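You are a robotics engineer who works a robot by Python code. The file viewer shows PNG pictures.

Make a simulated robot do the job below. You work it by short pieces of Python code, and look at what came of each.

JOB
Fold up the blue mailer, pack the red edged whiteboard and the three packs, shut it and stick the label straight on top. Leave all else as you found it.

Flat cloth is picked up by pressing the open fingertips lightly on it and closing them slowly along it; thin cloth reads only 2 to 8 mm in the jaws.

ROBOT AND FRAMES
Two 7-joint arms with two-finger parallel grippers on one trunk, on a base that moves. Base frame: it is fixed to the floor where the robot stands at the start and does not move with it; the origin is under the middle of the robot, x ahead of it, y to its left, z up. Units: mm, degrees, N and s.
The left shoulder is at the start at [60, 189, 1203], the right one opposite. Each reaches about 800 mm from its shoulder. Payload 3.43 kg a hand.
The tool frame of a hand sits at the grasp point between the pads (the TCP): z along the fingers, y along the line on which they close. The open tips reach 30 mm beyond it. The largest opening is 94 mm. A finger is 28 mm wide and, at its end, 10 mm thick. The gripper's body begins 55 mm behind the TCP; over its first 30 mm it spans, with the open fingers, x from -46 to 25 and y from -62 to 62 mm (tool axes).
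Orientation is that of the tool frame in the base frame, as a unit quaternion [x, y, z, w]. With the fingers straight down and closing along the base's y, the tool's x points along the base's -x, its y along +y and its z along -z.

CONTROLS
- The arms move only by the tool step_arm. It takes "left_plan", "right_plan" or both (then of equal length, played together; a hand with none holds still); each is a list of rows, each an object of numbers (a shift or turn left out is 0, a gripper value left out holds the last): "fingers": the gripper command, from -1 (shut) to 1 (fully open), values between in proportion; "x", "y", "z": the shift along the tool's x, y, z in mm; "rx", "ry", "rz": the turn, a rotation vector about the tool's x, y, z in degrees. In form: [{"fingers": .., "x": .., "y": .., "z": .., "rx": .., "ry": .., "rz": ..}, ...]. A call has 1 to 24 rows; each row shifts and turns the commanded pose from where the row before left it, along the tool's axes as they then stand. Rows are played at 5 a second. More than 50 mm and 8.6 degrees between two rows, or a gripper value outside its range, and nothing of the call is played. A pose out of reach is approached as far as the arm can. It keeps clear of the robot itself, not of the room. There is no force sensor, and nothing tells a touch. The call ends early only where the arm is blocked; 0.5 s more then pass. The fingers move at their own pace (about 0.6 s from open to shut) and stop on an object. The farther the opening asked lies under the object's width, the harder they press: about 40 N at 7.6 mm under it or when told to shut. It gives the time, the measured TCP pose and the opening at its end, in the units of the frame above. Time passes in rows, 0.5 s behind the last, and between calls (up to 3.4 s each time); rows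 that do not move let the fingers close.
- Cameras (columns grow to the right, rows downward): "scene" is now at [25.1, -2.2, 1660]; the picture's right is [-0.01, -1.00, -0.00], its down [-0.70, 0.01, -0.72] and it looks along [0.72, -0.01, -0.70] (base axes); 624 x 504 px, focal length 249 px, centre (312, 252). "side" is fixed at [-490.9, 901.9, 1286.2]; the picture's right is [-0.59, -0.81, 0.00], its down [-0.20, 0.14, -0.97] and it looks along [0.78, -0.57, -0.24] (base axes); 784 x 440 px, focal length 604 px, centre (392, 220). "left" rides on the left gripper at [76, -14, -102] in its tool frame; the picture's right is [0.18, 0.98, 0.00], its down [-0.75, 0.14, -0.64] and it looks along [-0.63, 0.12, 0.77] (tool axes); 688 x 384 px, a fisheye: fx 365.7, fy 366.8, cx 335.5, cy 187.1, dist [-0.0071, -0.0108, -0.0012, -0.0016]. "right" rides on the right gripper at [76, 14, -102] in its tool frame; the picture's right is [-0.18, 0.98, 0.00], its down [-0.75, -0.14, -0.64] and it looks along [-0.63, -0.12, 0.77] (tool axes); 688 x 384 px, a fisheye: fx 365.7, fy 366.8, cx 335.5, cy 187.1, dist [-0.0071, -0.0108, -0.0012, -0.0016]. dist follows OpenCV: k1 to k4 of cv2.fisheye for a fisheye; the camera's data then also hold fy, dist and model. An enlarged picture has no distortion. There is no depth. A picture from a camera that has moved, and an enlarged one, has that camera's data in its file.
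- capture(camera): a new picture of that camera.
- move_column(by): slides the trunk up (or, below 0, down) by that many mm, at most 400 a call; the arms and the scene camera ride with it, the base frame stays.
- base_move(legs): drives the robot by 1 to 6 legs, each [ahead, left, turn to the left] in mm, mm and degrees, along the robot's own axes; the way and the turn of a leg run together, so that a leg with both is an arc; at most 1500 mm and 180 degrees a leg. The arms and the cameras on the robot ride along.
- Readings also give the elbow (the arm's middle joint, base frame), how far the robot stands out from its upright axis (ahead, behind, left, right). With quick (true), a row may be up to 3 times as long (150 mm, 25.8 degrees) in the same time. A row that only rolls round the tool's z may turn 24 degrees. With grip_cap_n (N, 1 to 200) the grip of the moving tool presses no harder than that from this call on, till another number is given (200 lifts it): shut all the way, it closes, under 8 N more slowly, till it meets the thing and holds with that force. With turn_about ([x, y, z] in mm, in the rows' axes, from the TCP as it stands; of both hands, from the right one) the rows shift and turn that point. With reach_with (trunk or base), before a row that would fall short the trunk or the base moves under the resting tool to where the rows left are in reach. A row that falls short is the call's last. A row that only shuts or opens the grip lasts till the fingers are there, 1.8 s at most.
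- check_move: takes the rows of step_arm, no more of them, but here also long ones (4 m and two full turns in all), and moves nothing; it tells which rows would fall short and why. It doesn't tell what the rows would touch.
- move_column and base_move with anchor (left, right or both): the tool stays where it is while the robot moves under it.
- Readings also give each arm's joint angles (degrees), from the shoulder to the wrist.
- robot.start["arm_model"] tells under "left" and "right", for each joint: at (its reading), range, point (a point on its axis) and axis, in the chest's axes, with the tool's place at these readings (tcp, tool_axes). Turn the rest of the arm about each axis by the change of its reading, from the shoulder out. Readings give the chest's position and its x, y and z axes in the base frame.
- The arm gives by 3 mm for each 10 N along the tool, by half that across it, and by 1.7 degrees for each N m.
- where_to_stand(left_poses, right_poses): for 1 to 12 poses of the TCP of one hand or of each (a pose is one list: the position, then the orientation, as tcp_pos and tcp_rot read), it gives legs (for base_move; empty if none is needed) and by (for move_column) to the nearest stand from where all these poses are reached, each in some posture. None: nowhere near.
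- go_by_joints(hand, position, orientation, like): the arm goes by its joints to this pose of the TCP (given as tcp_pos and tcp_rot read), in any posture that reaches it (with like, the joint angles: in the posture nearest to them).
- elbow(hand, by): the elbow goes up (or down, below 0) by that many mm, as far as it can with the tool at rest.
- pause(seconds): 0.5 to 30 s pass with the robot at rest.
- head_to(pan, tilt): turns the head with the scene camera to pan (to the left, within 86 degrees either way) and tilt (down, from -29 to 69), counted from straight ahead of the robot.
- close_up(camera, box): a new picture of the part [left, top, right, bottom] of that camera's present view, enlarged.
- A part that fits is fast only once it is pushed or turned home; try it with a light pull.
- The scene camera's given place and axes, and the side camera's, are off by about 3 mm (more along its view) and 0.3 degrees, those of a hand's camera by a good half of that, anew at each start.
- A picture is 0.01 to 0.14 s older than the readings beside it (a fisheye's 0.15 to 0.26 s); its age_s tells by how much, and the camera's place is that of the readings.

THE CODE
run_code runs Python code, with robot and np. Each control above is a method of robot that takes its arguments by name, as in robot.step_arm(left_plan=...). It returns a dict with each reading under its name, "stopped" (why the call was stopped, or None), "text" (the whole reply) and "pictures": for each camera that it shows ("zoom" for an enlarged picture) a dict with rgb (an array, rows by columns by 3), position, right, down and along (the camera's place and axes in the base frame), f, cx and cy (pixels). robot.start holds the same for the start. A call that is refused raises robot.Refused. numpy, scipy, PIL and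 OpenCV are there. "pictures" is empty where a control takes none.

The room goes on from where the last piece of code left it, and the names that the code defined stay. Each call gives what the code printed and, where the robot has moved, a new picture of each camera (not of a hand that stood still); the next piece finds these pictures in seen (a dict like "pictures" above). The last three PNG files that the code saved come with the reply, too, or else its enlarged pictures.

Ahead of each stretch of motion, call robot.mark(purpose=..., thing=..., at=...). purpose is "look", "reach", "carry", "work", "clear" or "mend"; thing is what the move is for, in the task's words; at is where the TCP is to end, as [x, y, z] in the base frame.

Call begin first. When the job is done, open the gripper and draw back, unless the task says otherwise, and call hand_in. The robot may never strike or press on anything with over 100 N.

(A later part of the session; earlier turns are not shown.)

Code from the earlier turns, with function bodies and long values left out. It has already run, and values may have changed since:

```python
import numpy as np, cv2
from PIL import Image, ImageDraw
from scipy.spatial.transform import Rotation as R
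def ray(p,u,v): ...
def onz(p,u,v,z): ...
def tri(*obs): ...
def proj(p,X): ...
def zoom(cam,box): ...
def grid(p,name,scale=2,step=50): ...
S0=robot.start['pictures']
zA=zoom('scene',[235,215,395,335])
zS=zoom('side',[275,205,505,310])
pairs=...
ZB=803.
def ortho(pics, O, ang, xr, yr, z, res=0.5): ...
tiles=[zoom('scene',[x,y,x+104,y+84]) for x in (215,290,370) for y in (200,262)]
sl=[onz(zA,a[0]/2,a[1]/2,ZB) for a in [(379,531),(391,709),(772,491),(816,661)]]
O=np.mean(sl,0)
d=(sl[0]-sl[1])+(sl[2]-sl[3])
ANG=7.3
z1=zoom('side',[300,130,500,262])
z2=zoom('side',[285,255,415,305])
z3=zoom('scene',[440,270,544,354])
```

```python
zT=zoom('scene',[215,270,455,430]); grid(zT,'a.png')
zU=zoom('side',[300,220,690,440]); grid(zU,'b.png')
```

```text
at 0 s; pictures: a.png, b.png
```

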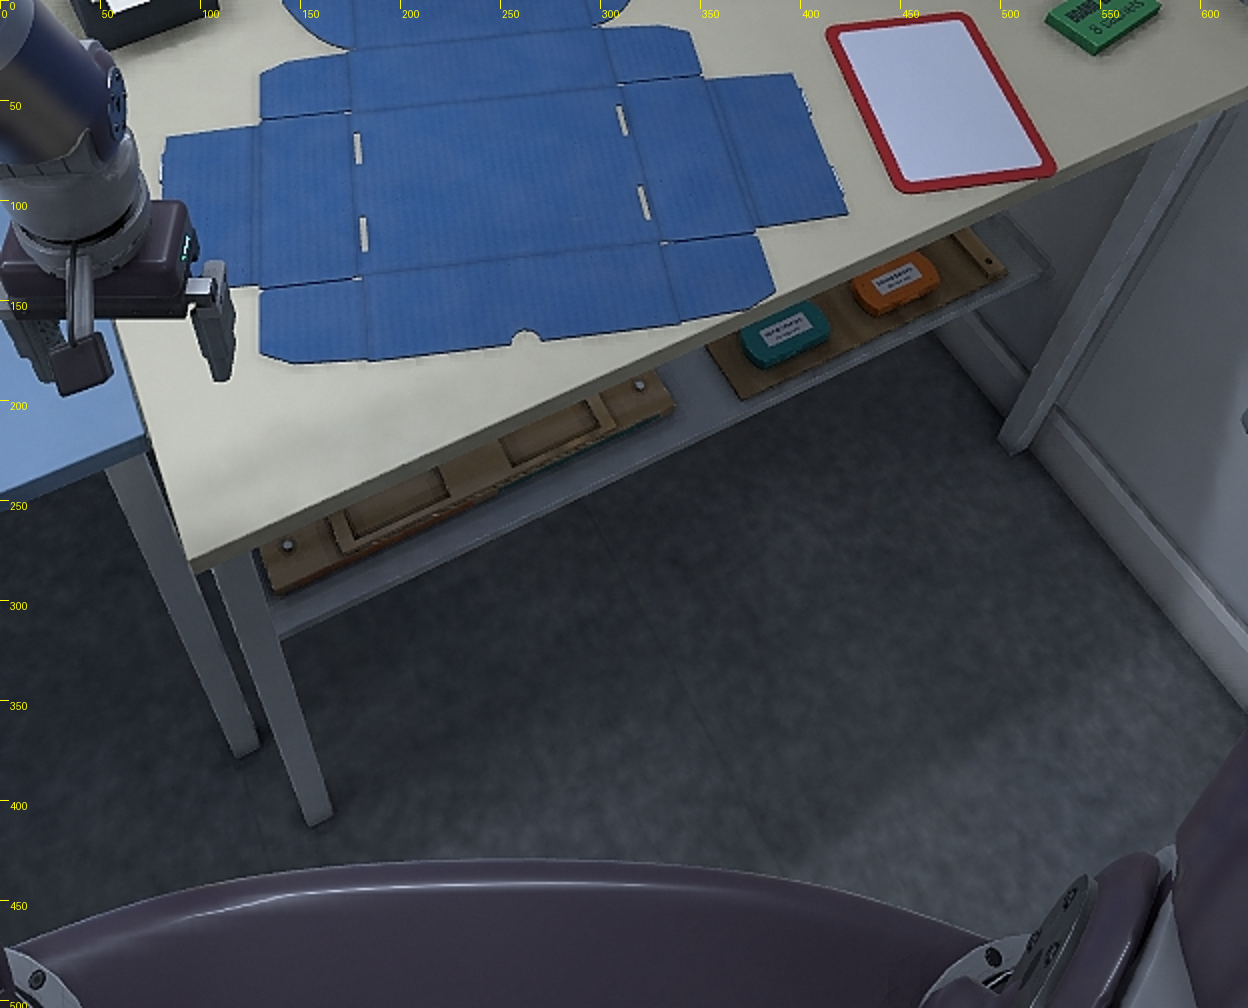

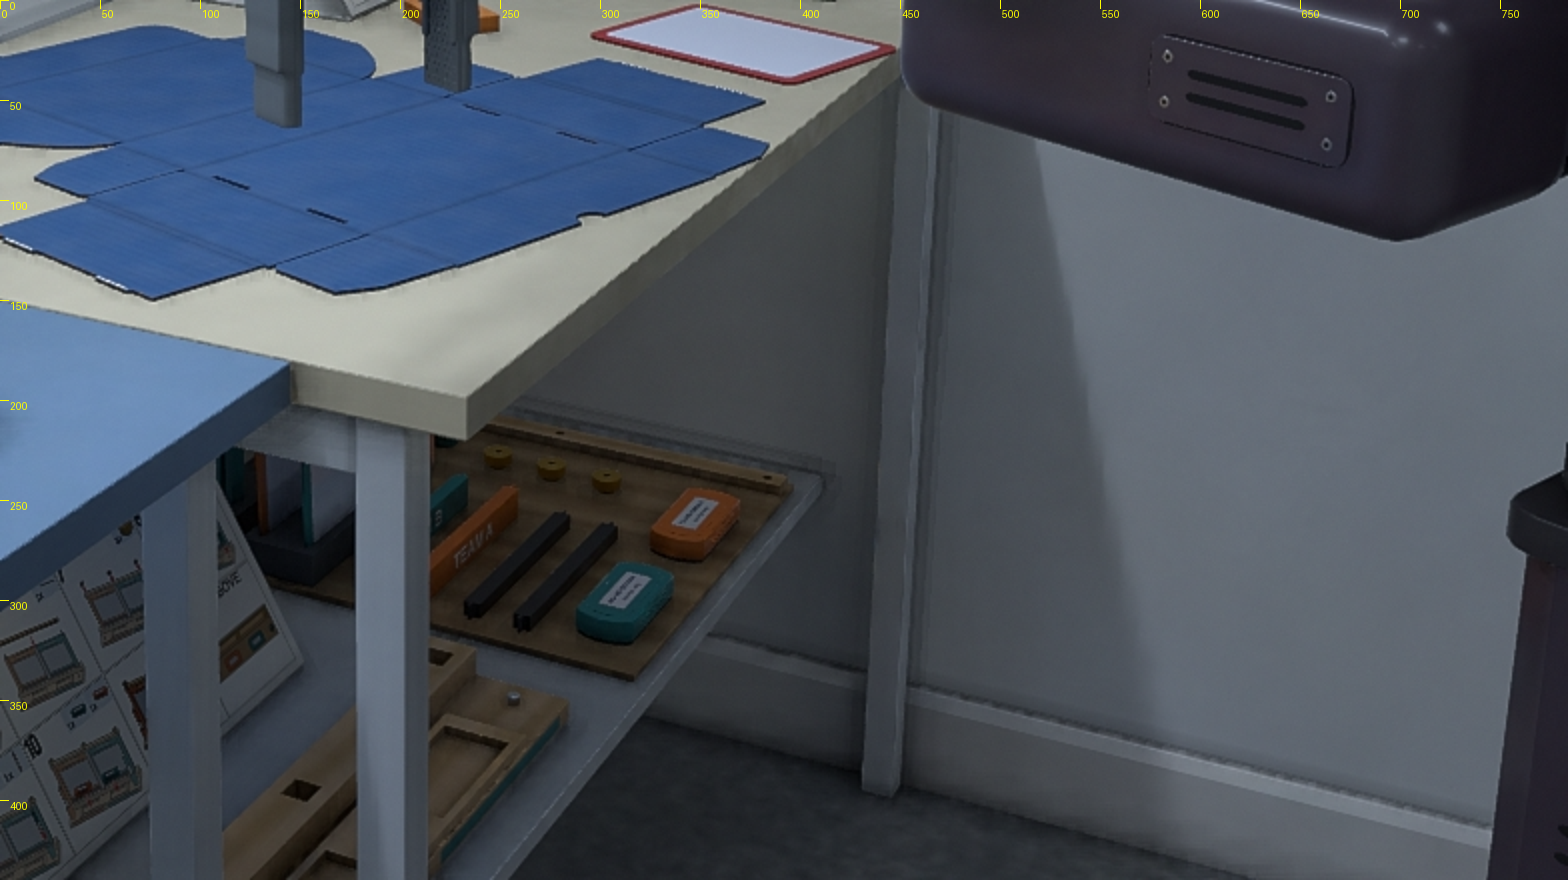

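```python
h=lambda a:(a[0]/2,a[1]/2)
print('corner',tri((zT,*h((188,562))),(zU,*h((467,398)))))
print('shelf corner',tri((zT,*h((1050,268))),(zU,*h((826,478)))))
print('board corner',tri((zT,*h((745,397))),(zU,*h((632,677)))))
print('legL foot',onz(zT,*h((309,826)),0),onz(zT,*h((333,817)),0))
print('legR foot',onz(zT,*h((1012,455)),0),tri((zT,*h((1012,455))),(zU,*h((893,797)))))
print('blue leg',onz(zT,*h((238,757)),0))
print('edge',onz(zT,*h((188,562)),800),onz(zT,*h((1240,90)),800),onz(S0['scene'],467,263,800))
print('wall base',onz(zT,*h((1032,450)),0),onz(zT,*h((1245,712)),0))
print('shelf edge',onz(zT,*h((280,640)),440))
print('chest front',onz(zT,*h((540,860)),1080))
AM=robot.start['arm_model']
def fk_c(hand,q,allp=False):
    m=AM[hand];Rm=np.eye(3);t=np.zeros(3);pts=[];axs=[]
    for i in range(7):
        p=np.array(m['point'][i]);a=np.array(m['axis'][i]);a=a/np.linalg.norm(a)
        pts.append(Rm@p+t);axs.append(Rm@a)
        Ri=R.from_rotvec(a*np.radians(q[i]-m['at'][i])).as_matrix()
        t=Rm@(p-Ri@p)+t;Rm=Rm@Ri
    P=Rm@np.array(m['tcp'])+t;T=Rm@np.array(m['tool_axes']).T
    return (P,T,np.array(pts),np.array(axs)) if allp else (P,T)
print(fk_c('left',robot.start['left_joint angles']))
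print(fk_c('left',[0,0,0,0,0,0,0],True))
```

```text
corner (array([379.1, 202.8, 801.5]), [0.2, 0.2])
shelf corner (array([ 943.5, -687.6,  292.7]), [2.6, 2.6])
board corner (array([ 766.5, -280.5,  304.3]), [2.7, 2.7])
legL foot [418.1 211.9   0. ] [426.5 186.1   0. ]
legR foot [ 841.3 -692.     0. ] (array([ 840.1, -687.4,    7.7]), [3.0, 3.0])
blue leg [487.3 300.    0. ]
edge [379.6 203.1 800. ] [ 785.  -660.3  800. ] [ 830.9 -743.9  800. ]
wall base [ 848.1 -721.     0. ] [ 523.  -872.7    0. ]
shelf edge [458.1 195.3 440. ]
chest front [ 150.4  -16.4 1080. ]
(array([ 443.1,  222. , -231.1]), array([[-1.,  0.,  0.],
       [ 0.,  1., -0.],
       [-0., -0., -1.]]))
(array([ 56.3, 190.6, 793.3]), array([[ 1., -0., -0.],
       [ 0.,  1.,  0.],
       [ 0., -0.,  1.]]), array([[ 58. , 189.8, -99.7],
       [ 57.8, 189.9,   0.3],
       [ 57.5, 190. , 159.1],
       [ 91.9, 190.1, 317.9],
       [ 57. , 190.2, 404.4],
       [ 56.7, 190.4, 588.3],
       [ 56.6, 190.4, 658.3]]), array([[-0.,  0.,  1.],
       [-0.,  1., -0.],
       [-0.,  1., -0.],
       [-0.,  1., -0.],
       [ 0., -0., -1.],
       [-0.,  1., -0.],
       [ 0., -0., -1.]]))
at 0 s; pictures: none, as the robot has not moved
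```

```python
from scipy.spatial.transform import Slerp
from scipy.optimize import least_squares
def unit(a): a=np.array(a,float); return a/np.linalg.norm(a)
class Fr:
    def __init__(s,O,ang):
        s.O=np.array([O[0],O[1],800.]); s.ang=ang
        c,n=np.cos(np.radians(ang)),np.sin(np.radians(ang))
        s.M=np.array([[n,c,0],[-c,n,0],[0,0,1.]])  # columns u,v,w
    def p(s,u,v=None,w=None):
        a=np.array(u,float) if v is None else np.array([u,v,w],float)
        return s.O+a@s.M.T
    def d(s,a): return s.M@np.array(a,float)
    def inv(s,P): return (np.array(P,float)-s.O)@s.M
B=Fr(O,7.1)
def frame(z,x):
    z=unit(z);x=np.array(x,float);x=unit(x-z*(x@z));return np.stack([x,np.cross(z,x),z],1)
def rot(ax,deg): return R.from_rotvec(unit(ax)*np.radians(deg)).as_matrix()
U_,V_,W_=np.eye(3)
def g_of(mm): return float(np.clip(mm/94*2-1,-1,1))
def pose(F,pt,T,off=(0,0,30),g=None):
    # tool point 'off' at box point pt, tool axes T in box frame ; g = opening in mm
    Tw=F.M@T; return (F.p(pt)-Tw@np.array(off,float),Tw,g)
LAST=robot.start
def meas(hand,r=None):
    r=r or LAST; return np.array(r[hand+'_tcp_pos'],float),R.from_quat(r[hand+'_tcp_rot']).as_matrix()
CMD={h_:meas(h_)+(94.,) for h_ in ('left','right')}
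def sync(hand): CMD[hand]=meas(hand)+(CMD[hand][2],)
def lerp(a,b,t):
    rv=R.from_matrix(a[1].T@b[1]).as_rotvec()
    gb=a[2] if b[2] is None else b[2]
    return (a[0]+(b[0]-a[0])*t,a[1]@R.from_rotvec(rv*t).as_matrix(),a[2]+(gb-a[2])*t)
def fill(a,ks):
    out=[];g=a[2]
    for k in ks:
        g=g if k[2] is None else k[2]; out.append((k[0],k[1],g))
    return out
def cost(a,b,v,w): return max(np.linalg.norm(b[0]-a[0])/v,np.degrees(R.from_matrix(a[1].T@b[1]).magnitude())/w)
def line(a,b,n=None,v=40,w=7.5):
    n=n or max(1,int(np.ceil(cost(a,b,v,w)))); return [lerp(a,b,(i+1)/n) for i in range(n)]
def flow(a,keys,n=None,v=42,w=7.8,rnd=0.4,ease=True):
    # path through keys with rounded corners, eased at both ends
    ks=[a]+fill(a,keys); dense=[ks[0]]
    for i in range(1,len(ks)):
        if i<len(ks)-1:
            c0=max(cost(ks[i-1],ks[i],v,w),1e-6);c1=max(cost(ks[i],ks[i+1],v,w),1e-6);r_=rnd*min(c0,c1)
            p0=lerp(ks[i],ks[i-1],r_/c0);p1=lerp(ks[i],ks[i+1],r_/c1)
            dense+=line(dense[-1],p0,20)
            dense+=[lerp(lerp(p0,ks[i],t),lerp(ks[i],p1,t),t) for t in np.linspace(0.05,1,20)]
        else: dense+=line(dense[-1],ks[i],20)
    s=np.concatenate([[0],np.cumsum([cost(dense[i],dense[i+1],v,w)+1e-7 for i in range(len(dense)-1)])])
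    if n is None: n=int(np.ceil(s[-1]+(1.0 if ease else 0)))
    wts=np.ones(n)
    if ease and n>=3: wts[0]=0.55;wts[-1]=0.45
    ss=np.cumsum(wts)/wts.sum()*s[-1];out=[]
    for x in ss:
        i=min(np.searchsorted(s,x)-1,len(dense)-2); out.append(lerp(dense[i],dense[i+1],min(1,(x-s[i])/(s[i+1]-s[i]))))
    return out
def torows(a,ps):
    rows=[]
    for b in fill(a,ps):
        d=a[1].T@(b[0]-a[0]);rv=np.degrees(R.from_matrix(a[1].T@b[1]).as_rotvec())
        rows.append(dict(fingers=g_of(b[2]),x=float(d[0]),y=float(d[1]),z=float(d[2]),rx=float(rv[0]),ry=float(rv[1]),rz=float(rv[2])));a=b
    return rows
def pad2(L,Rr):
    if L and Rr:
        n=max(len(L),len(Rr));L=L+[L[-1]]*(n-len(L));Rr=Rr+[Rr[-1]]*(n-len(Rr))
    return L,Rr
def check(L=None,Rr=None):
    L,Rr=pad2(L,Rr);kw={}
    n=len(L or Rr); idx=sorted(set(np.linspace(0,n-1,min(n,24)).round().astype(int)))
    if L: L=fill(CMD['left'],L);kw['left_plan']=torows(CMD['left'],[L[i] for i in idx])
    if Rr: Rr=fill(CMD['right'],Rr);kw['right_plan']=torows(CMD['right'],[Rr[i] for i in idx])
    t=robot.check_move(**kw)['text'];print('CHECK:',t);return t
def report(hands=('left','right')):
    for h_ in hands:
        P,T=meas(h_);c=CMD[h_]
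        print(h_,'tip(box)',B.inv(P+T[:,2]*30),'err',B.M.T@(P-c[0]),'rot err',np.degrees(B.M.T@R.from_matrix(T@c[1].T).as_rotvec()),'grip',LAST[h_+'_grip_width'],'q',LAST[h_+'_joint angles'])
def run(L=None,Rr=None,**kw0):
    global LAST
    L,Rr=pad2(L,Rr);n=len(L or Rr)
    if L: L=fill(CMD['left'],L)
    if Rr: Rr=fill(CMD['right'],Rr)
    k=int(np.ceil(n/24));cuts=np.linspace(0,n,k+1).round().astype(int)
    for a,b in zip(cuts[:-1],cuts[1:]):
        kw=dict(kw0)
        if L: kw['left_plan']=torows(CMD['left'],L[a:b])
        if Rr: kw['right_plan']=torows(CMD['right'],Rr[a:b])
        LAST=robot.step_arm(**kw)
        if L: CMD['left']=L[b-1]
        if Rr: CMD['right']=Rr[b-1]
        if LAST['stopped'] or 'short' in LAST['text']:
            print('STOPPED',LAST['stopped'],LAST['text']);report();return False
    report();print('t',LAST['time_s'],'chest',LAST['chest position']);return True
def mark(purpose,thing,ps): robot.mark(purpose=purpose,thing=thing,at=[round(float(x),1) for x in ps[0]])
# own IK
def chest_of(x,y,hd,z): return np.array([x,y,z]),rot(W_,hd)
def chest_now(): return np.array(LAST['chest position']),np.array(LAST['chest axes']).T
def ik(hand,ps,ch,q0,mar=2):
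    rg=np.array(AM[hand]['range']);lo=rg[:,0]+mar;hi=rg[:,1]-mar
    Pt=ch[1].T@(ps[0]-ch[0]);Tt=ch[1].T@ps[1];q0=np.clip(q0,lo+1e-3,hi-1e-3)
    def f(q):
        P,T=fk_c(hand,q);return np.concatenate([P-Pt,200*R.from_matrix(T@Tt.T).as_rotvec(),0.01*(q-q0)])
    s=least_squares(f,q0,bounds=(lo,hi),max_nfev=60);e=f(s.x)
    return s.x,np.linalg.norm(e[:6])
def iks(hand,pss,ch=None,q0=None,show=True):
    ch=ch or chest_now();q=np.array(LAST[hand+'_joint angles'] if q0 is None else q0,float);out=[]
    for ps in pss:
        q,e=ik(hand,ps,ch,q);out.append((q,e))
        if show: print(hand,q.round(0),'err %.1f'%e)
    return out
DN=-W_
T_def=frame(DN,-V_); T_R=frame(DN,U_); T_L=frame(DN,-U_)
nn=np.array([np.cos(np.radians(25.4)),np.sin(np.radians(25.4))]);tt=np.array([nn[1],-nn[0]])
testR=[pose(B,(45,-145,0),rot(U_,8)@T_R),pose(B,(45,-45,50),T_R),pose(B,(170,-100,30),T_R),pose(B,(265,0,0),rot(V_,8)@T_def),pose(B,(185,115,0),rot(V_,8)@T_def),pose(B,(160,260,0),rot(V_,8)@T_def),pose(B,(120,0,160),T_def),pose(B,(560,220,0),T_def)]
testL=[pose(B,(-60,40,3),rot(V_,-20)@T_L),pose(B,(-170,-100,30),T_L),pose(B,(-265,0,0),rot(V_,-8)@T_def),pose(B,(-170,105,30),T_L),pose(B,(-120,0,160),T_def)]
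for hd,n_,t_ in [(25.4,235,320),(18,225,300),(12,215,270)]:
    c=n_*nn+t_*tt;print('stand',hd,c,'box frame',B.inv([c[0],c[1],800]))
    ch=chest_of(c[0],c[1],hd,1201)
    iks('right',testR,ch);iks('left',testL,ch)
```

```text
stand 25.4 [ 349.5 -188.3] box frame [ 141.6 -366.4    0. ]
right [-56.  48.  31. 111.  32. -14. -48.] err 0.0
right [-33.  44.  22. 108.   1.   6. -40.] err 0.0
right [-23.  39.  37. 124.  -0. -20. -49.] err 0.0
right [ 17.  56.  18. 122. -27. -18.  27.] err 0.0
right [   5.   70.   -7.  109. -126.  -10.  140.] err 0.1
right [   8.   86.  -12.   70. -158.  -34.  170.] err 20.1
right [ -15.   40.  -12.  143. -137.   -6.  170.] err 24.8
right [  51.   86.  -12.   70. -162.  -33.  133.] err 39.4
left [  -7.   67.    7.   89. -135.  -28.   36.] err 0.0
left [   4.   38.   37.  105. -142.    0.   30.] err 0.0
left [  15.   77.  -12.   95. -162.  -25.  130.] err 4.1
left [  -2.   75.  -12.   89. -162.  -25.   57.] err 30.6
left [  -5.   45.  -12.  125. -162.  -20.  150.] err 24.2
stand 18 [ 331.9 -174.5] box frame [ 125.7 -382.1    0. ]
right [-55.  49.  28. 111.  32. -14. -55.] err 0.0
right [-35.  47.  19. 105.   1.  10. -44.] err 0.0
right [-23.  41.  32. 122.  -0. -15. -55.] err 0.0
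right [ 11.  62.   5. 122. -40. -12.  40.] err 0.0
right [  -0.   73.   -9.  101. -149.  -15.  161.] err 0.0
right [   2.   91.  -12.   56. -160.  -42.  170.] err 28.7
right [ -17.   42.  -12.  137. -142.   -9.  170.] err 30.8
right [  42.   91.  -12.   56. -162.  -40.  135.] err 47.3
left [  -1.   66.    7.   93. -130.  -26.   33.] err 0.0
left [  10.   31.   47.  102. -137.    0.   27.] err 0.0
left [  21.   75.  -10.   98. -162.  -23.  131.] err 0.6
left [   4.   74.  -12.   93. -162.  -23.   59.] err 28.2
left [  -0.   44.  -12.  128. -162.  -19.  152.] err 22.5
stand 12 [ 310.  -151.7] box frame [ 100.4 -401.     0. ]
right [-53.  49.  28. 110.  29. -14. -61.] err 0.0
right [-35.  48.  18. 102.   0.  12. -50.] err 0.0
right [-21.  42.  30. 118.  -0. -10. -63.] err 0.0
right [  8.  40.  47.  87.  49.  11. -52.] err 0.0
right [-3. 59. 27. 68. 18. 26. -8.] err 0.0
right [ -4. 100. -12.  34.  10.  53.   4.] err 20.6
right [-22.  37.   3. 116.   0.  24.  26.] err 0.0
right [ 32. 101. -12.  31.  -0.  53. -27.] err 32.6
left [   2.   66.    7.   94. -127.  -25.   32.] err 0.0
left [  12.   28.   52.  100. -133.    0.   26.] err 0.0
left [  25.   59.   21.   83. -162.  -23.  133.] err 0.0
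left [   7.   74.  -12.   94. -162.  -22.   61.] err 27.1
left [   2.   44.  -12.  129. -162.  -18.  156.] err 22.0
at 0 s; pictures: none, as the robot has not moved
```

```python
Z0={h_:fk_c(h_,[0]*7,True) for h_ in AM}
for h_ in AM: print(h_,Z0[h_][1],Z0[h_][3],Z0[h_][2])
def aik(hand,ps,ch):
    # all solutions over forearm pitch
    P0,T0,pt,ax=Z0[hand];rg=np.array(AM[hand]['range'])
    Pt=ch[1].T@(ps[0]-ch[0]);Tt=ch[1].T@ps[1]
    Wp=Pt-Tt[:,2]*np.linalg.norm(P0-pt[5]);d=Wp-pt[1]
    az=np.arctan2(d[1],d[0]);r=np.hypot(d[0],d[1]);z=d[2]
    f2=lambda v:(np.hypot(v[0],v[2]),np.arctan2(v[0],v[2]))
    (l1,a1),(l2,a2),(l3,a3)=f2(pt[2]-pt[1]),f2(pt[3]-pt[2]),f2(pt[5]-pt[3])
    out=[]
    for ph in np.radians(np.arange(40,260,2.)):
        x_=r-l3*np.sin(ph+a3);z_=z-l3*np.cos(ph+a3);D=np.hypot(x_,z_)
        c=(D*D-l1*l1-l2*l2)/(2*l1*l2)
        if abs(c)>1: continue
        for sg in (1,-1):
            e=sg*np.arccos(c);t1=np.arctan2(x_,z_)-np.arctan2(l2*np.sin(e),l1+l2*np.cos(e))
            q2=t1-a1;q3=t1+e-a2-q2;q4=ph-q2-q3
            Rm=rot(W_,np.degrees(az))@rot(V_,np.degrees(ph));E=Rm.T@Tt@T0.T
            a,b,c_=R.from_matrix(E).as_euler('ZYZ',degrees=True)
            for (A_,B_,C_) in ((a,b,c_),(a+180,-b,c_+180)):
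                wr=lambda x:(x+180)%360-180
                q=np.array([np.degrees(az)*np.sign(ax[0][2]),*np.degrees([q2,q3,q4]),wr(A_*np.sign(ax[4][2])),B_,wr(C_*np.sign(ax[6][2]))])
                if np.all(q>rg[:,0]+1) and np.all(q<rg[:,1]-1): out.append(q)
    return np.array(out)
def summ(hand,pss,ch):
    for ps in pss:
        s=aik(hand,ps,ch)
        if len(s): s=s[np.abs(s[:,4])<110]
        print(' ',hand,'NONE' if len(s)==0 else (len(s),s[0].round(0),s[-1].round(0)))
import warnings; warnings.filterwarnings('ignore')
print(aik('right',CMD['right'],chest_now())[:3])
for hd,n_,t_ in [(25.4,235,320),(15,225,290)]:
    c=n_*nn+t_*tt;print('stand',hd,c,'box frame',B.inv([c[0],c[1],800]))
    ch=chest_of(c[0],c[1],hd,1201)
    summ('right',testR,ch);summ('left',testL,ch)
```

```text
left [[ 1. -0. -0.]
 [ 0.  1.  0.]
 [ 0. -0.  1.]] [[-0.  0.  1.]
 [-0.  1. -0.]
 [-0.  1. -0.]
 [-0.  1. -0.]
 [ 0. -0. -1.]
 [-0.  1. -0.]
 [ 0. -0. -1.]] [[ 58.  189.8 -99.7]
 [ 57.8 189.9   0.3]
 [ 57.5 190.  159.1]
 [ 91.9 190.1 317.9]
 [ 57.  190.2 404.4]
 [ 56.7 190.4 588.3]
 [ 56.6 190.4 658.3]]
right [[ 1. -0. -0.]
 [ 0.  1.  0.]
 [ 0. -0.  1.]] [[ 0. -0. -1.]
 [-0.  1. -0.]
 [-0.  1. -0.]
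 [-0.  1. -0.]
 [-0.  0.  1.]
 [-0.  1. -0.]
 [-0.  0.  1.]] [[  58.  -187.9  -99.3]
 [  57.8 -187.8    0.7]
 [  57.5 -187.7  159.5]
 [  91.9 -187.5  318.3]
 [  57.1 -187.5  404.8]
 [  56.9 -187.3  588.7]
 [  56.7 -187.3  658.7]]
[[ 42.9  26.8  65.3  35.9  -0.1  52.1 -42.8]
 [ 42.9  28.   60.7  41.3  -0.1  50.1 -42.8]
 [ 42.9  29.5  55.6  46.9  -0.1  48.1 -42.8]]
stand 25.4 [ 349.5 -188.3] box frame [ 141.6 -366.4    0. ]
  right (17, array([-55.,  11.,  92.,  66., -39.,  13.,  22.]), array([-55.,  60.,   9., 125.,  26., -18., -41.]))
  right (13, array([-33.,   7.,  90.,  56.,  -0.,  28., -39.]), array([-33.,  50.,  11., 115.,  -1.,   4., -38.]))
  right (17, array([-23.,  -4.,  92.,  88.,  -2.,   4., -48.]), array([-23.,  54.,  13., 138.,   0., -26., -49.]))
  right (18, array([ 17.,   8.,  93.,  68.,  39.,  13., -37.]), array([ 17.,  64.,   3., 131., -24., -20.,  24.]))
  right (14, array([ 5., 27., 91., 28., 14., 33.,  1.]), array([  5.,  66.,   2., 104.,  51.,  10., -38.]))
  right (7, array([ 6., 71., 41., 14., 10., 53.,  6.]), array([ 6., 79.,  6., 53., 12., 41.,  3.]))
  right (12, array([-17., -15.,  82.,  76.,   0.,  38.,  36.]), array([-17.,  30.,   6., 127.,   0.,  16.,  36.]))
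  right (5, array([ 47.,  77.,  24.,  27.,  -0.,  52., -29.]), array([ 47.,  97., -24.,  61.,  -0.,  46., -29.]))
  left (16, array([  -7.,   41.,   88.,    7.,   25.,   51., -119.]), array([  -7.,   83.,  -24.,  105.,   46.,   28., -144.]))
  left (15, array([   4.,    5.,   91.,   63.,   -0.,   20., -112.]), array([   4.,   56.,    5.,  125.,    1.,   -6., -114.]))
  left (14, array([ 15.,  46.,  82.,   4.,   8.,  53., -38.]), array([ 15.,  67.,   8.,  83.,  15.,  27., -46.]))
  left (10, array([  -5.,   51.,   63.,   14.,   -0.,   52., -103.]), array([  -5.,   68.,    8.,   71.,   -0.,   34., -103.]))
  left (14, array([ -9.,  -7.,  93.,  41.,   0.,  52., -10.]), array([ -9.,  36.,   7., 111.,   0.,  26., -10.]))
stand 15 [ 327.6 -165.5] box frame [ 116.2 -385.3    0. ]
  right (17, array([-56.,  12.,  91.,  63., -35.,  13.,   8.]), array([-56.,  63.,   5., 125.,  25., -17., -51.]))
  right (15, array([-36.,  11.,  91.,  44.,  -0.,  34., -46.]), array([-36.,  65., -16., 123.,  -1.,   8., -45.]))
  right (16, array([-24.,  -1.,  91.,  80.,  -1.,  10., -58.]), array([-24.,  55.,   8., 135.,   0., -18., -59.]))
  right (16, array([  9.,  15.,  90.,  56.,  24.,  20., -23.]), array([  9.,  58.,  13., 115., -54., -10.,  53.]))
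  right (15, array([-3., 41., 88.,  5., 11., 45.,  3.]), array([ -3.,  66.,   7.,  89.,  26.,  18., -14.]))
  right NONE
  right (14, array([-22., -14.,  94.,  52.,   0.,  48.,  30.]), array([-22.,  32.,   9., 117.,   0.,  22.,  30.]))
  right NONE
  left (15, array([   1.,   35.,   92.,   13.,   28.,   47., -119.]), array([   1.,   68.,    3.,   97.,   54.,   25., -150.]))
  left (15, array([  12.,    2.,   92.,   70.,   -0.,   16., -109.]), array([  12.,   51.,   14.,  125.,    1.,  -10., -110.]))
  left (16, array([ 24.,  39.,  92.,   3.,   9.,  51., -37.]), array([ 24.,  67.,   4.,  93.,  19.,  21., -50.]))
  left (12, array([   3.,   45.,   75.,    8.,   -0.,   52., -101.]), array([   3.,   62.,   14.,   74.,   -0.,   30., -101.]))
  left (15, array([ -1., -11.,  91.,  52.,   0.,  48.,  -7.]), array([ -1.,  47., -18., 129.,   0.,  22.,  -7.]))
at 0 s; pictures: none, as the robot has not moved
```

```python
STAND=(22.,222*nn+320*tt)
chS=chest_of(STAND[1][0],STAND[1][1],STAND[0],1201.3)
ch0=(np.array([1.5,-2.2,1201.3]),rot(W_,0.3))
def carry_back(ps,chA,chB): # pose given with robot at chA -> same pose relative to robot at chB
    M=chB[1]@chA[1].T; return (chB[0]+M@(ps[0]-chA[0]),M@ps[1],ps[2])
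hR=pose(B,(65,-140,115),T_R,g=36); hL=pose(B,(-75,40,125),rot(V_,-20)@T_L,g=56)
print((rot(V_,-20)@T_L)[:,2])
pR=carry_back(hR,chS,ch0);pL=carry_back(hL,chS,ch0);print(pR[0],pL[0])
Rr=flow(CMD['right'],[pR],n=15);L=flow(CMD['left'],[pL],n=15)
check(L,Rr)
```

```text
[ 0.3  0.  -0.9]
[252.8  15.7 945. ] [464.9 115.7 953.2]
CHECK: every row is in reach
at 0 s; pictures: scene, side
```

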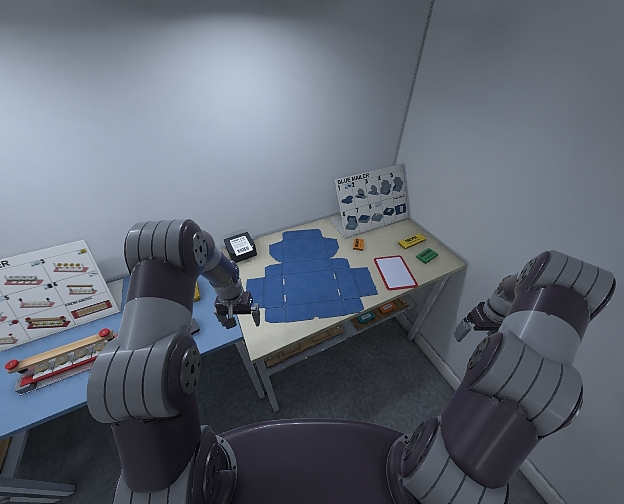

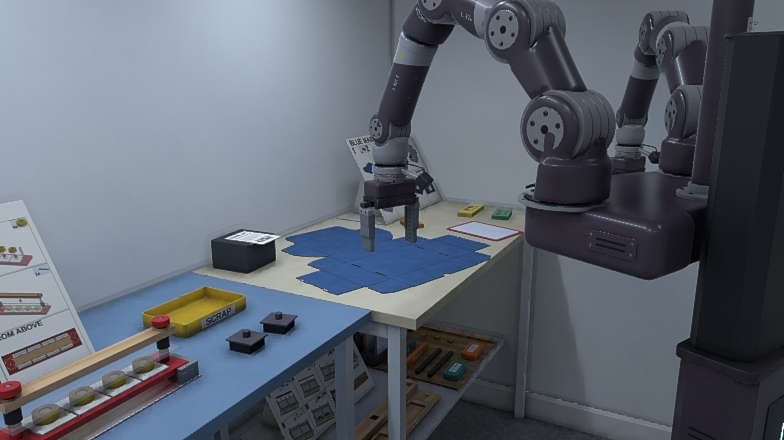

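```python
zP=zoom('scene',[345,215,449,299]); zQ=zoom('side',[395,185,525,258]); grid(zP,'a.png'); grid(zQ,'b.png')
zL1=zoom('scene',[190,205,294,289]); zL2=zoom('side',[185,215,315,288])
im=Image.new('RGB',(1568,1008+880)); grid(zL1,'t1.png'); grid(zL2,'t2.png'); im.paste(Image.open('t1.png'),(0,0)); im.paste(Image.open('t2.png'),(0,1008)); im.save('c.png')
import os; os.remove('t1.png'); os.remove('t2.png')
```

```text
at 0 s; pictures: a.png, b.png, c.png
```

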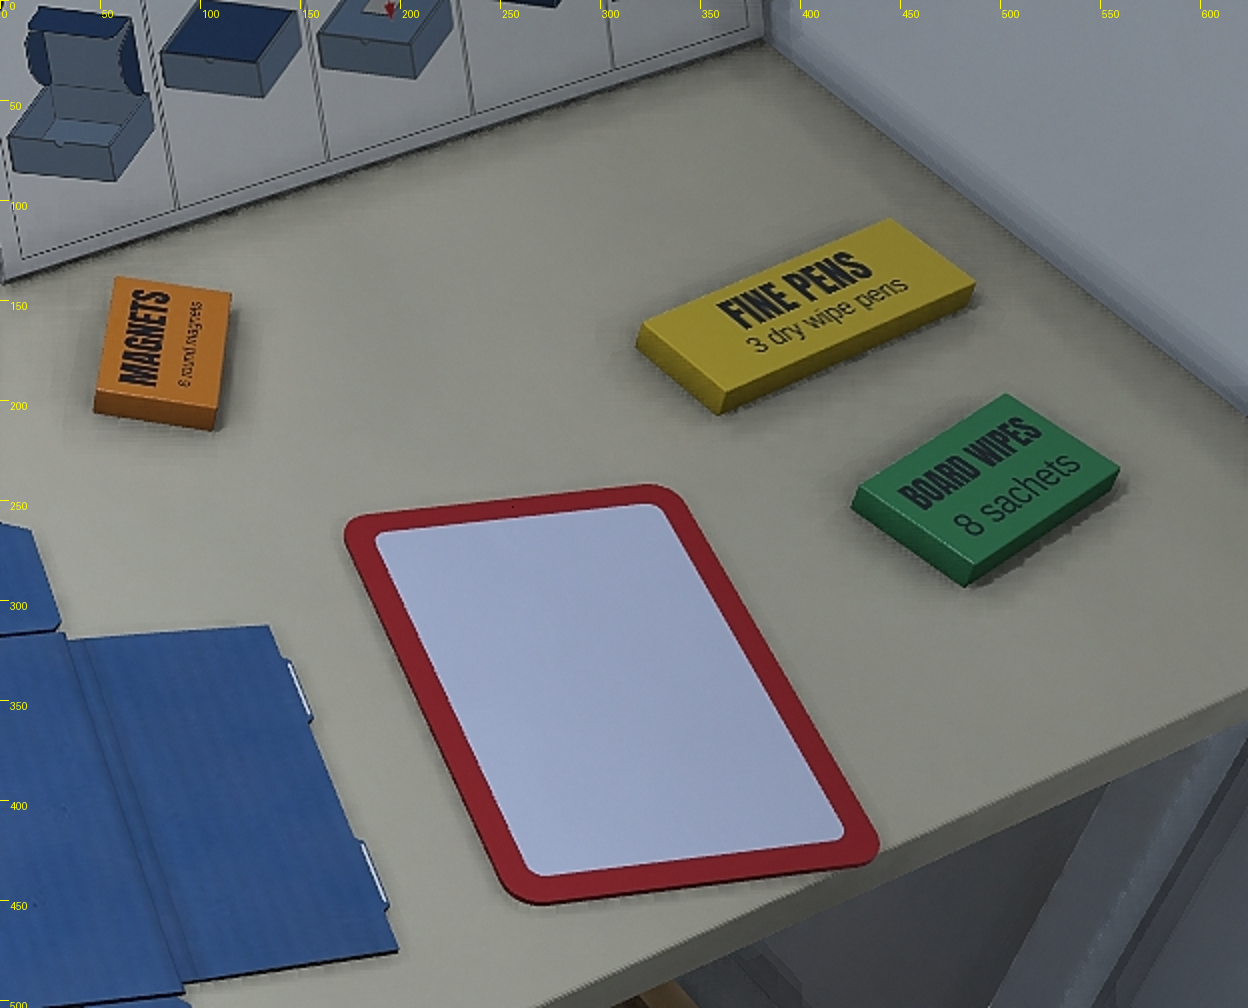

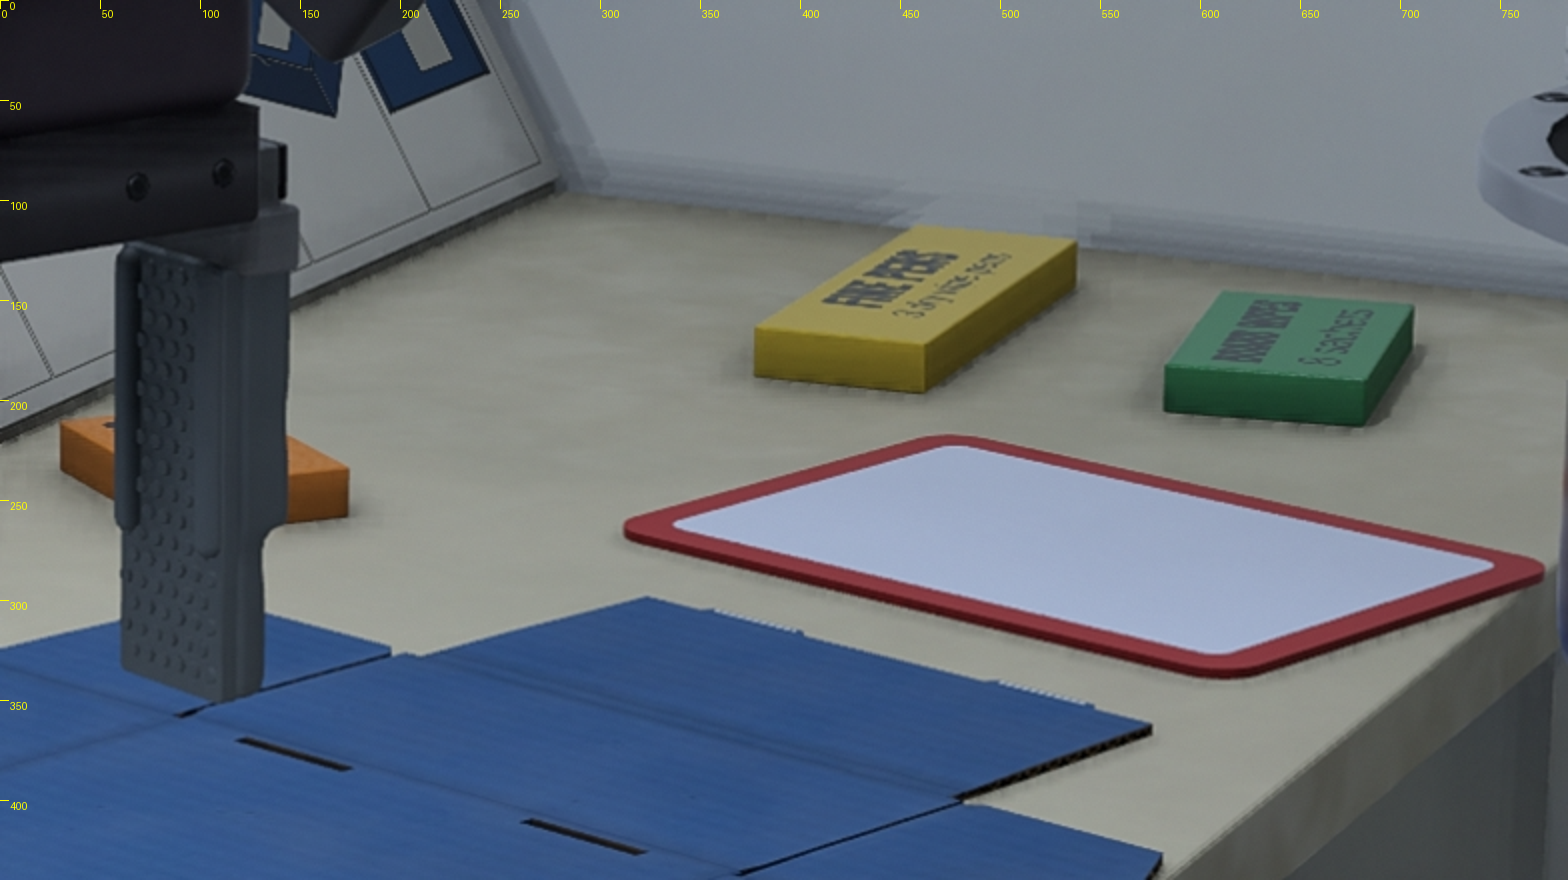

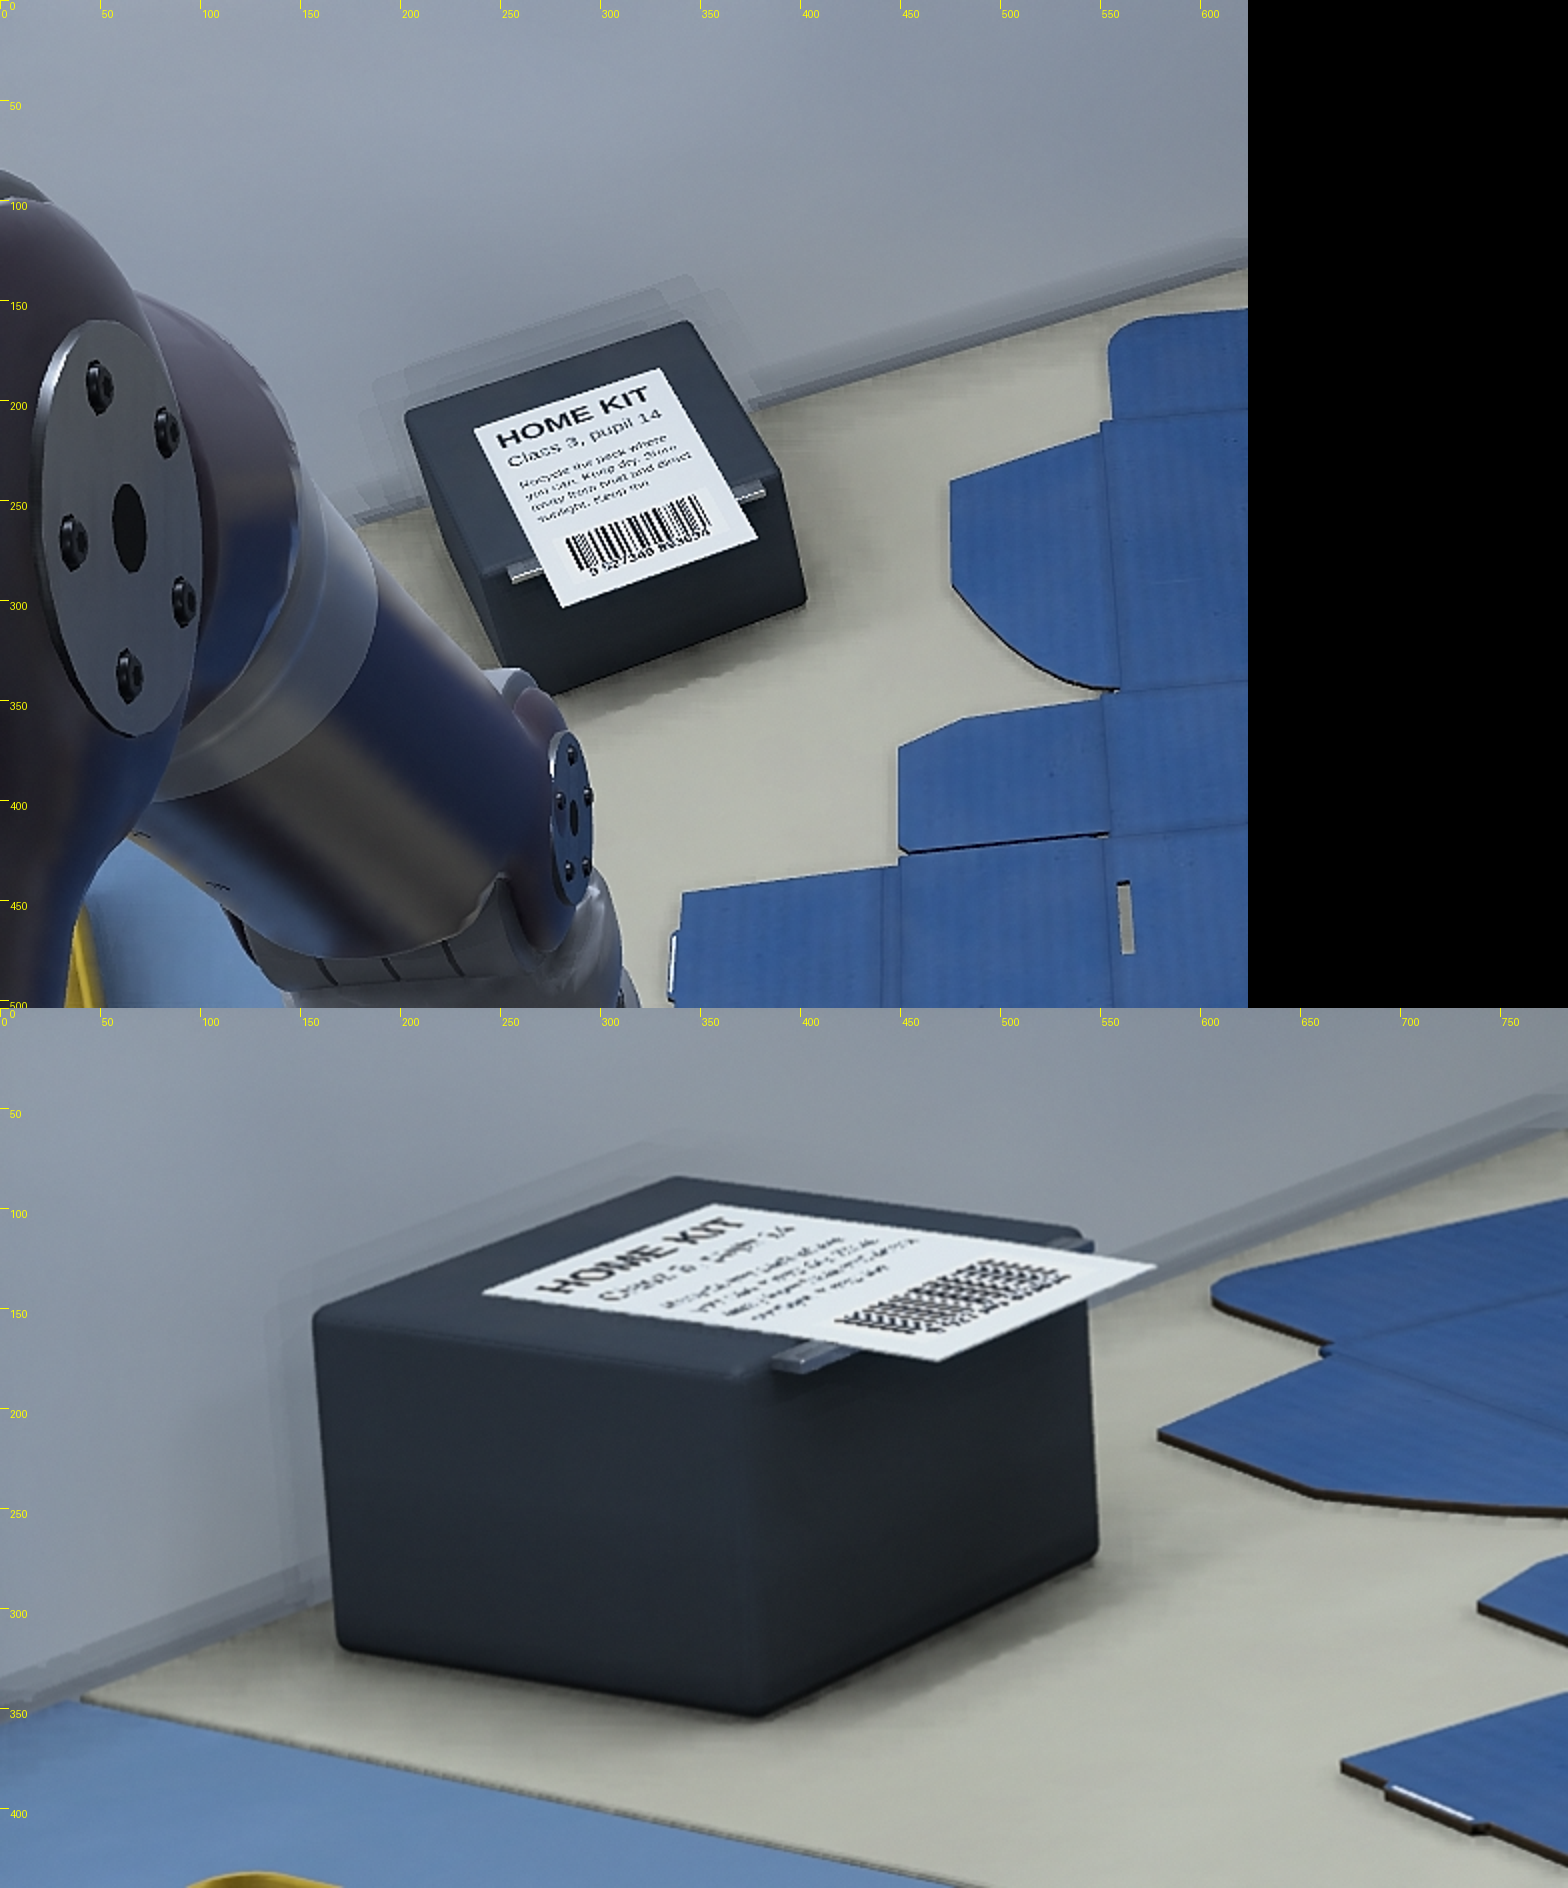

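```python
def tr(pa,a,pb,b): x,e=tri((pa,*h(a)),(pb,*h(b))); return x
PENS=np.array([tr(zP,a,zQ,b) for a,b in [((644,321),(755,326)),((727,391),(925,343)),((976,282),(1077,240)),((891,218),(912,226))]])
WIPES=np.array([tr(zP,a,zQ,b) for a,b in [((860,487),(1164,365)),((972,567),(1366,380)),((1120,468),(1414,305)),((1008,393),(1222,291))]])
MAG=np.array([onz(zP,*h(a),818) for a in [(96,391),(217,407),(233,293),(116,276)]])
LAB=np.array([tr(zL1,a,zL2,(b[0],b[1]-1008)) for a,b in [((563,608),(941,1361)),((758,538),(1158,1266)),((660,367),(713,1204)),((474,430),(481,1293))]])
for n_,a in (('pens',PENS),('wipes',WIPES),('mag',MAG),('label',LAB)):
    print(n_,a,B.inv(a.mean(0)),[round(np.linalg.norm(a[i]-a[(i+1)%4]),1) for i in range(4)])
print('mag h',tr(zP,(217,407),zQ,(349,466)),tr(zP,(116,276),zQ,(61,421)))
print('wb',tr(zP,(377,535),zQ,(674,523)),tr(zP,(843,836),zQ,(1494,565)))
print('bar',tr(zL1,(513,584),zL2,(803,1364-1008)),tr(zL1,(765,493),zL2,(1094,1243-1008)))
mark('reach','blue mailer',hR)
run(L,Rr)
print(LAST['text'])
```

```text
pens [[ 972.  -451.3  814. ]
 [ 927.6 -474.   814.5]
 [ 995.5 -600.4  814.3]
 [1041.3 -578.4  812.9]] [555.2 221.6  13.9] [np.float64(49.9), np.float64(143.5), np.float64(50.8), np.float64(144.8)]
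wipes [[ 872.6 -512.   813.4]
 [ 826.5 -541.5  814.3]
 [ 881.5 -620.1  813.7]
 [ 927.2 -590.7  813.1]] [581.7 110.3  13.6] [np.float64(54.7), np.float64(95.9), np.float64(54.4), np.float64(95.8)]
mag [[ 924.2 -212.8  818. ]
 [ 914.1 -261.2  818. ]
 [ 984.8 -279.1  818. ]
 [ 996.4 -230.6  818. ]] [273.6 227.2  18. ] [np.float64(49.4), np.float64(72.9), np.float64(49.8), np.float64(74.3)]
label [[815.3 325.6 875.2]
 [852.8 259.4 875.2]
 [953.1 314.9 875.6]
 [915.3 381.4 875.7]] [-297.   227.    75.4] [np.float64(76.0), np.float64(114.7), np.float64(76.5), np.float64(114.5)]
mag h [ 920.4 -261.9  813.6] [1003.6 -231.3  813.2]
wb [ 856.1 -317.3  803.4] [ 702.9 -456.2  803.4]
bar [829.9 347.9 874.5] [879.1 261.1 874.4]
left tip(box) [-136.3 -219.3  123.6] err [ 0.  -1.1 -1.4] rot err [-0.1 -0.1 -0.3] grip 55.8 q [-0.8, 35.0, 33.0, 81.1, 31.0, 40.1, -129.7]
right tip(box) [ -76.8 -439.2  114.3] err [-4.1 -2.  -0.7] rot err [-0.1 -0.1  0.1] grip 36.1 q [-47.5, 19.9, 36.3, 115.1, 0.0, 8.8, -28.0]
t 4.5 chest [2.4, 0.5, 1203.0]
time_s: 4.5
left_tcp_pos: [463.8, 115.6, 951.8]
left_tcp_rot: [0.781, 0.6, -0.139, 0.106]
left_grip_width: 55.8
left_joint angles: [-0.8, 35.0, 33.0, 81.1, 31.0, 40.1, -129.7]
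left_elbow: [308.7, 183.5, 1360.3]
right_tcp_pos: [250.3, 19.5, 944.3]
right_tcp_rot: [-0.612, 0.791, 0.0, -0.001]
right_grip_width: 36.1
right_joint angles: [-47.5, 19.9, 36.3, 115.1, 0.0, 8.8, -28.0]
right_elbow: [197.8, -34.7, 1409.7]
left joints allow a turn about the tool's z of: [40.0, -300.0]
right joints allow a turn about the tool's z of: [20.0, -140.0]
trunk travel left (down, up): [-775.0, 215.0]
robot x, y, heading: [-2.3, 4.8, 0.3]
stands out: [535.0, 230.0, 256.0, 281.0]
chest position: [2.4, 0.5, 1203.0]
chest axes: [[1.0, 0.0, -0.0014], [0.0, 1.0, -0.0006], [0.0014, 0.0006, 1.0]]
head pan, tilt: [-0.5, 44.0]
at 4 s; pictures: scene, right, left, side
```

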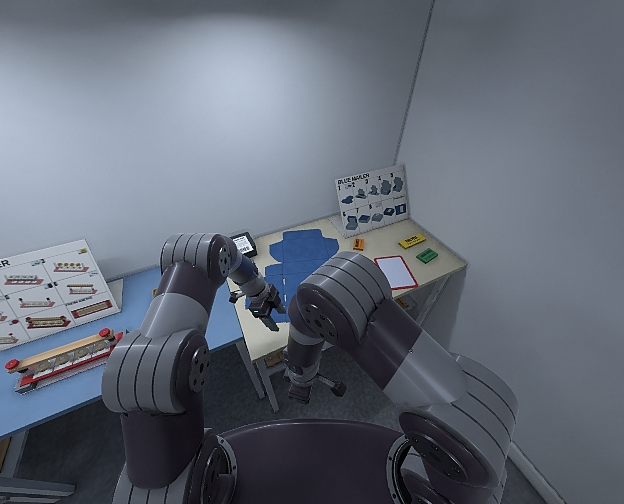

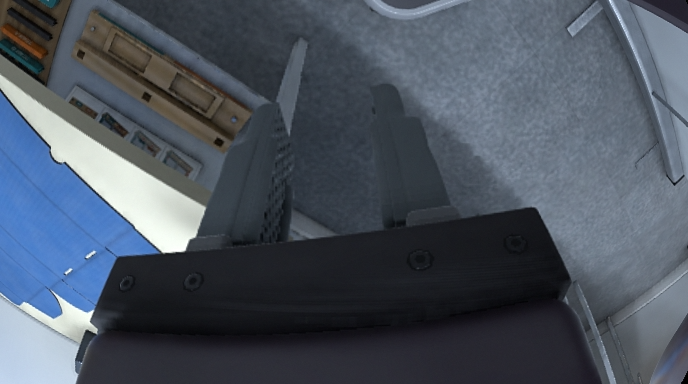

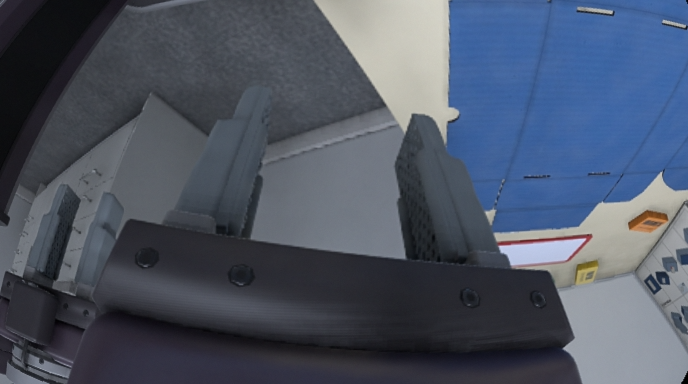

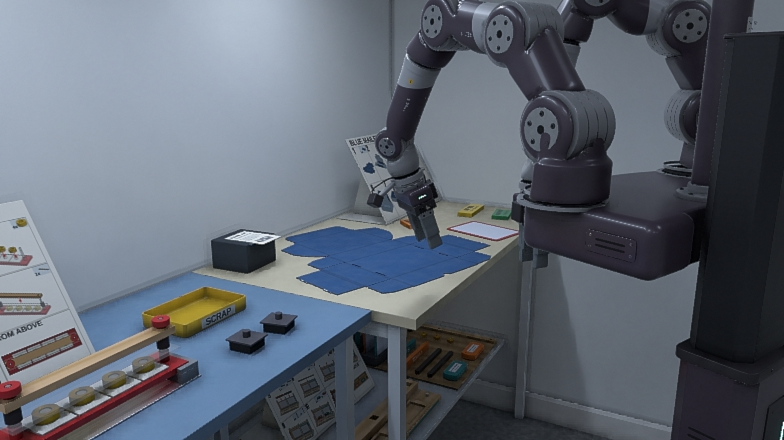

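```python
zb=zoom('right',[330,0,500,95]); grid(zb,'a.png'); zc=zoom('left',[80,0,250,95]); grid(zc,'b.png')
```

```text
at 4 s; pictures: a.png, b.png
```

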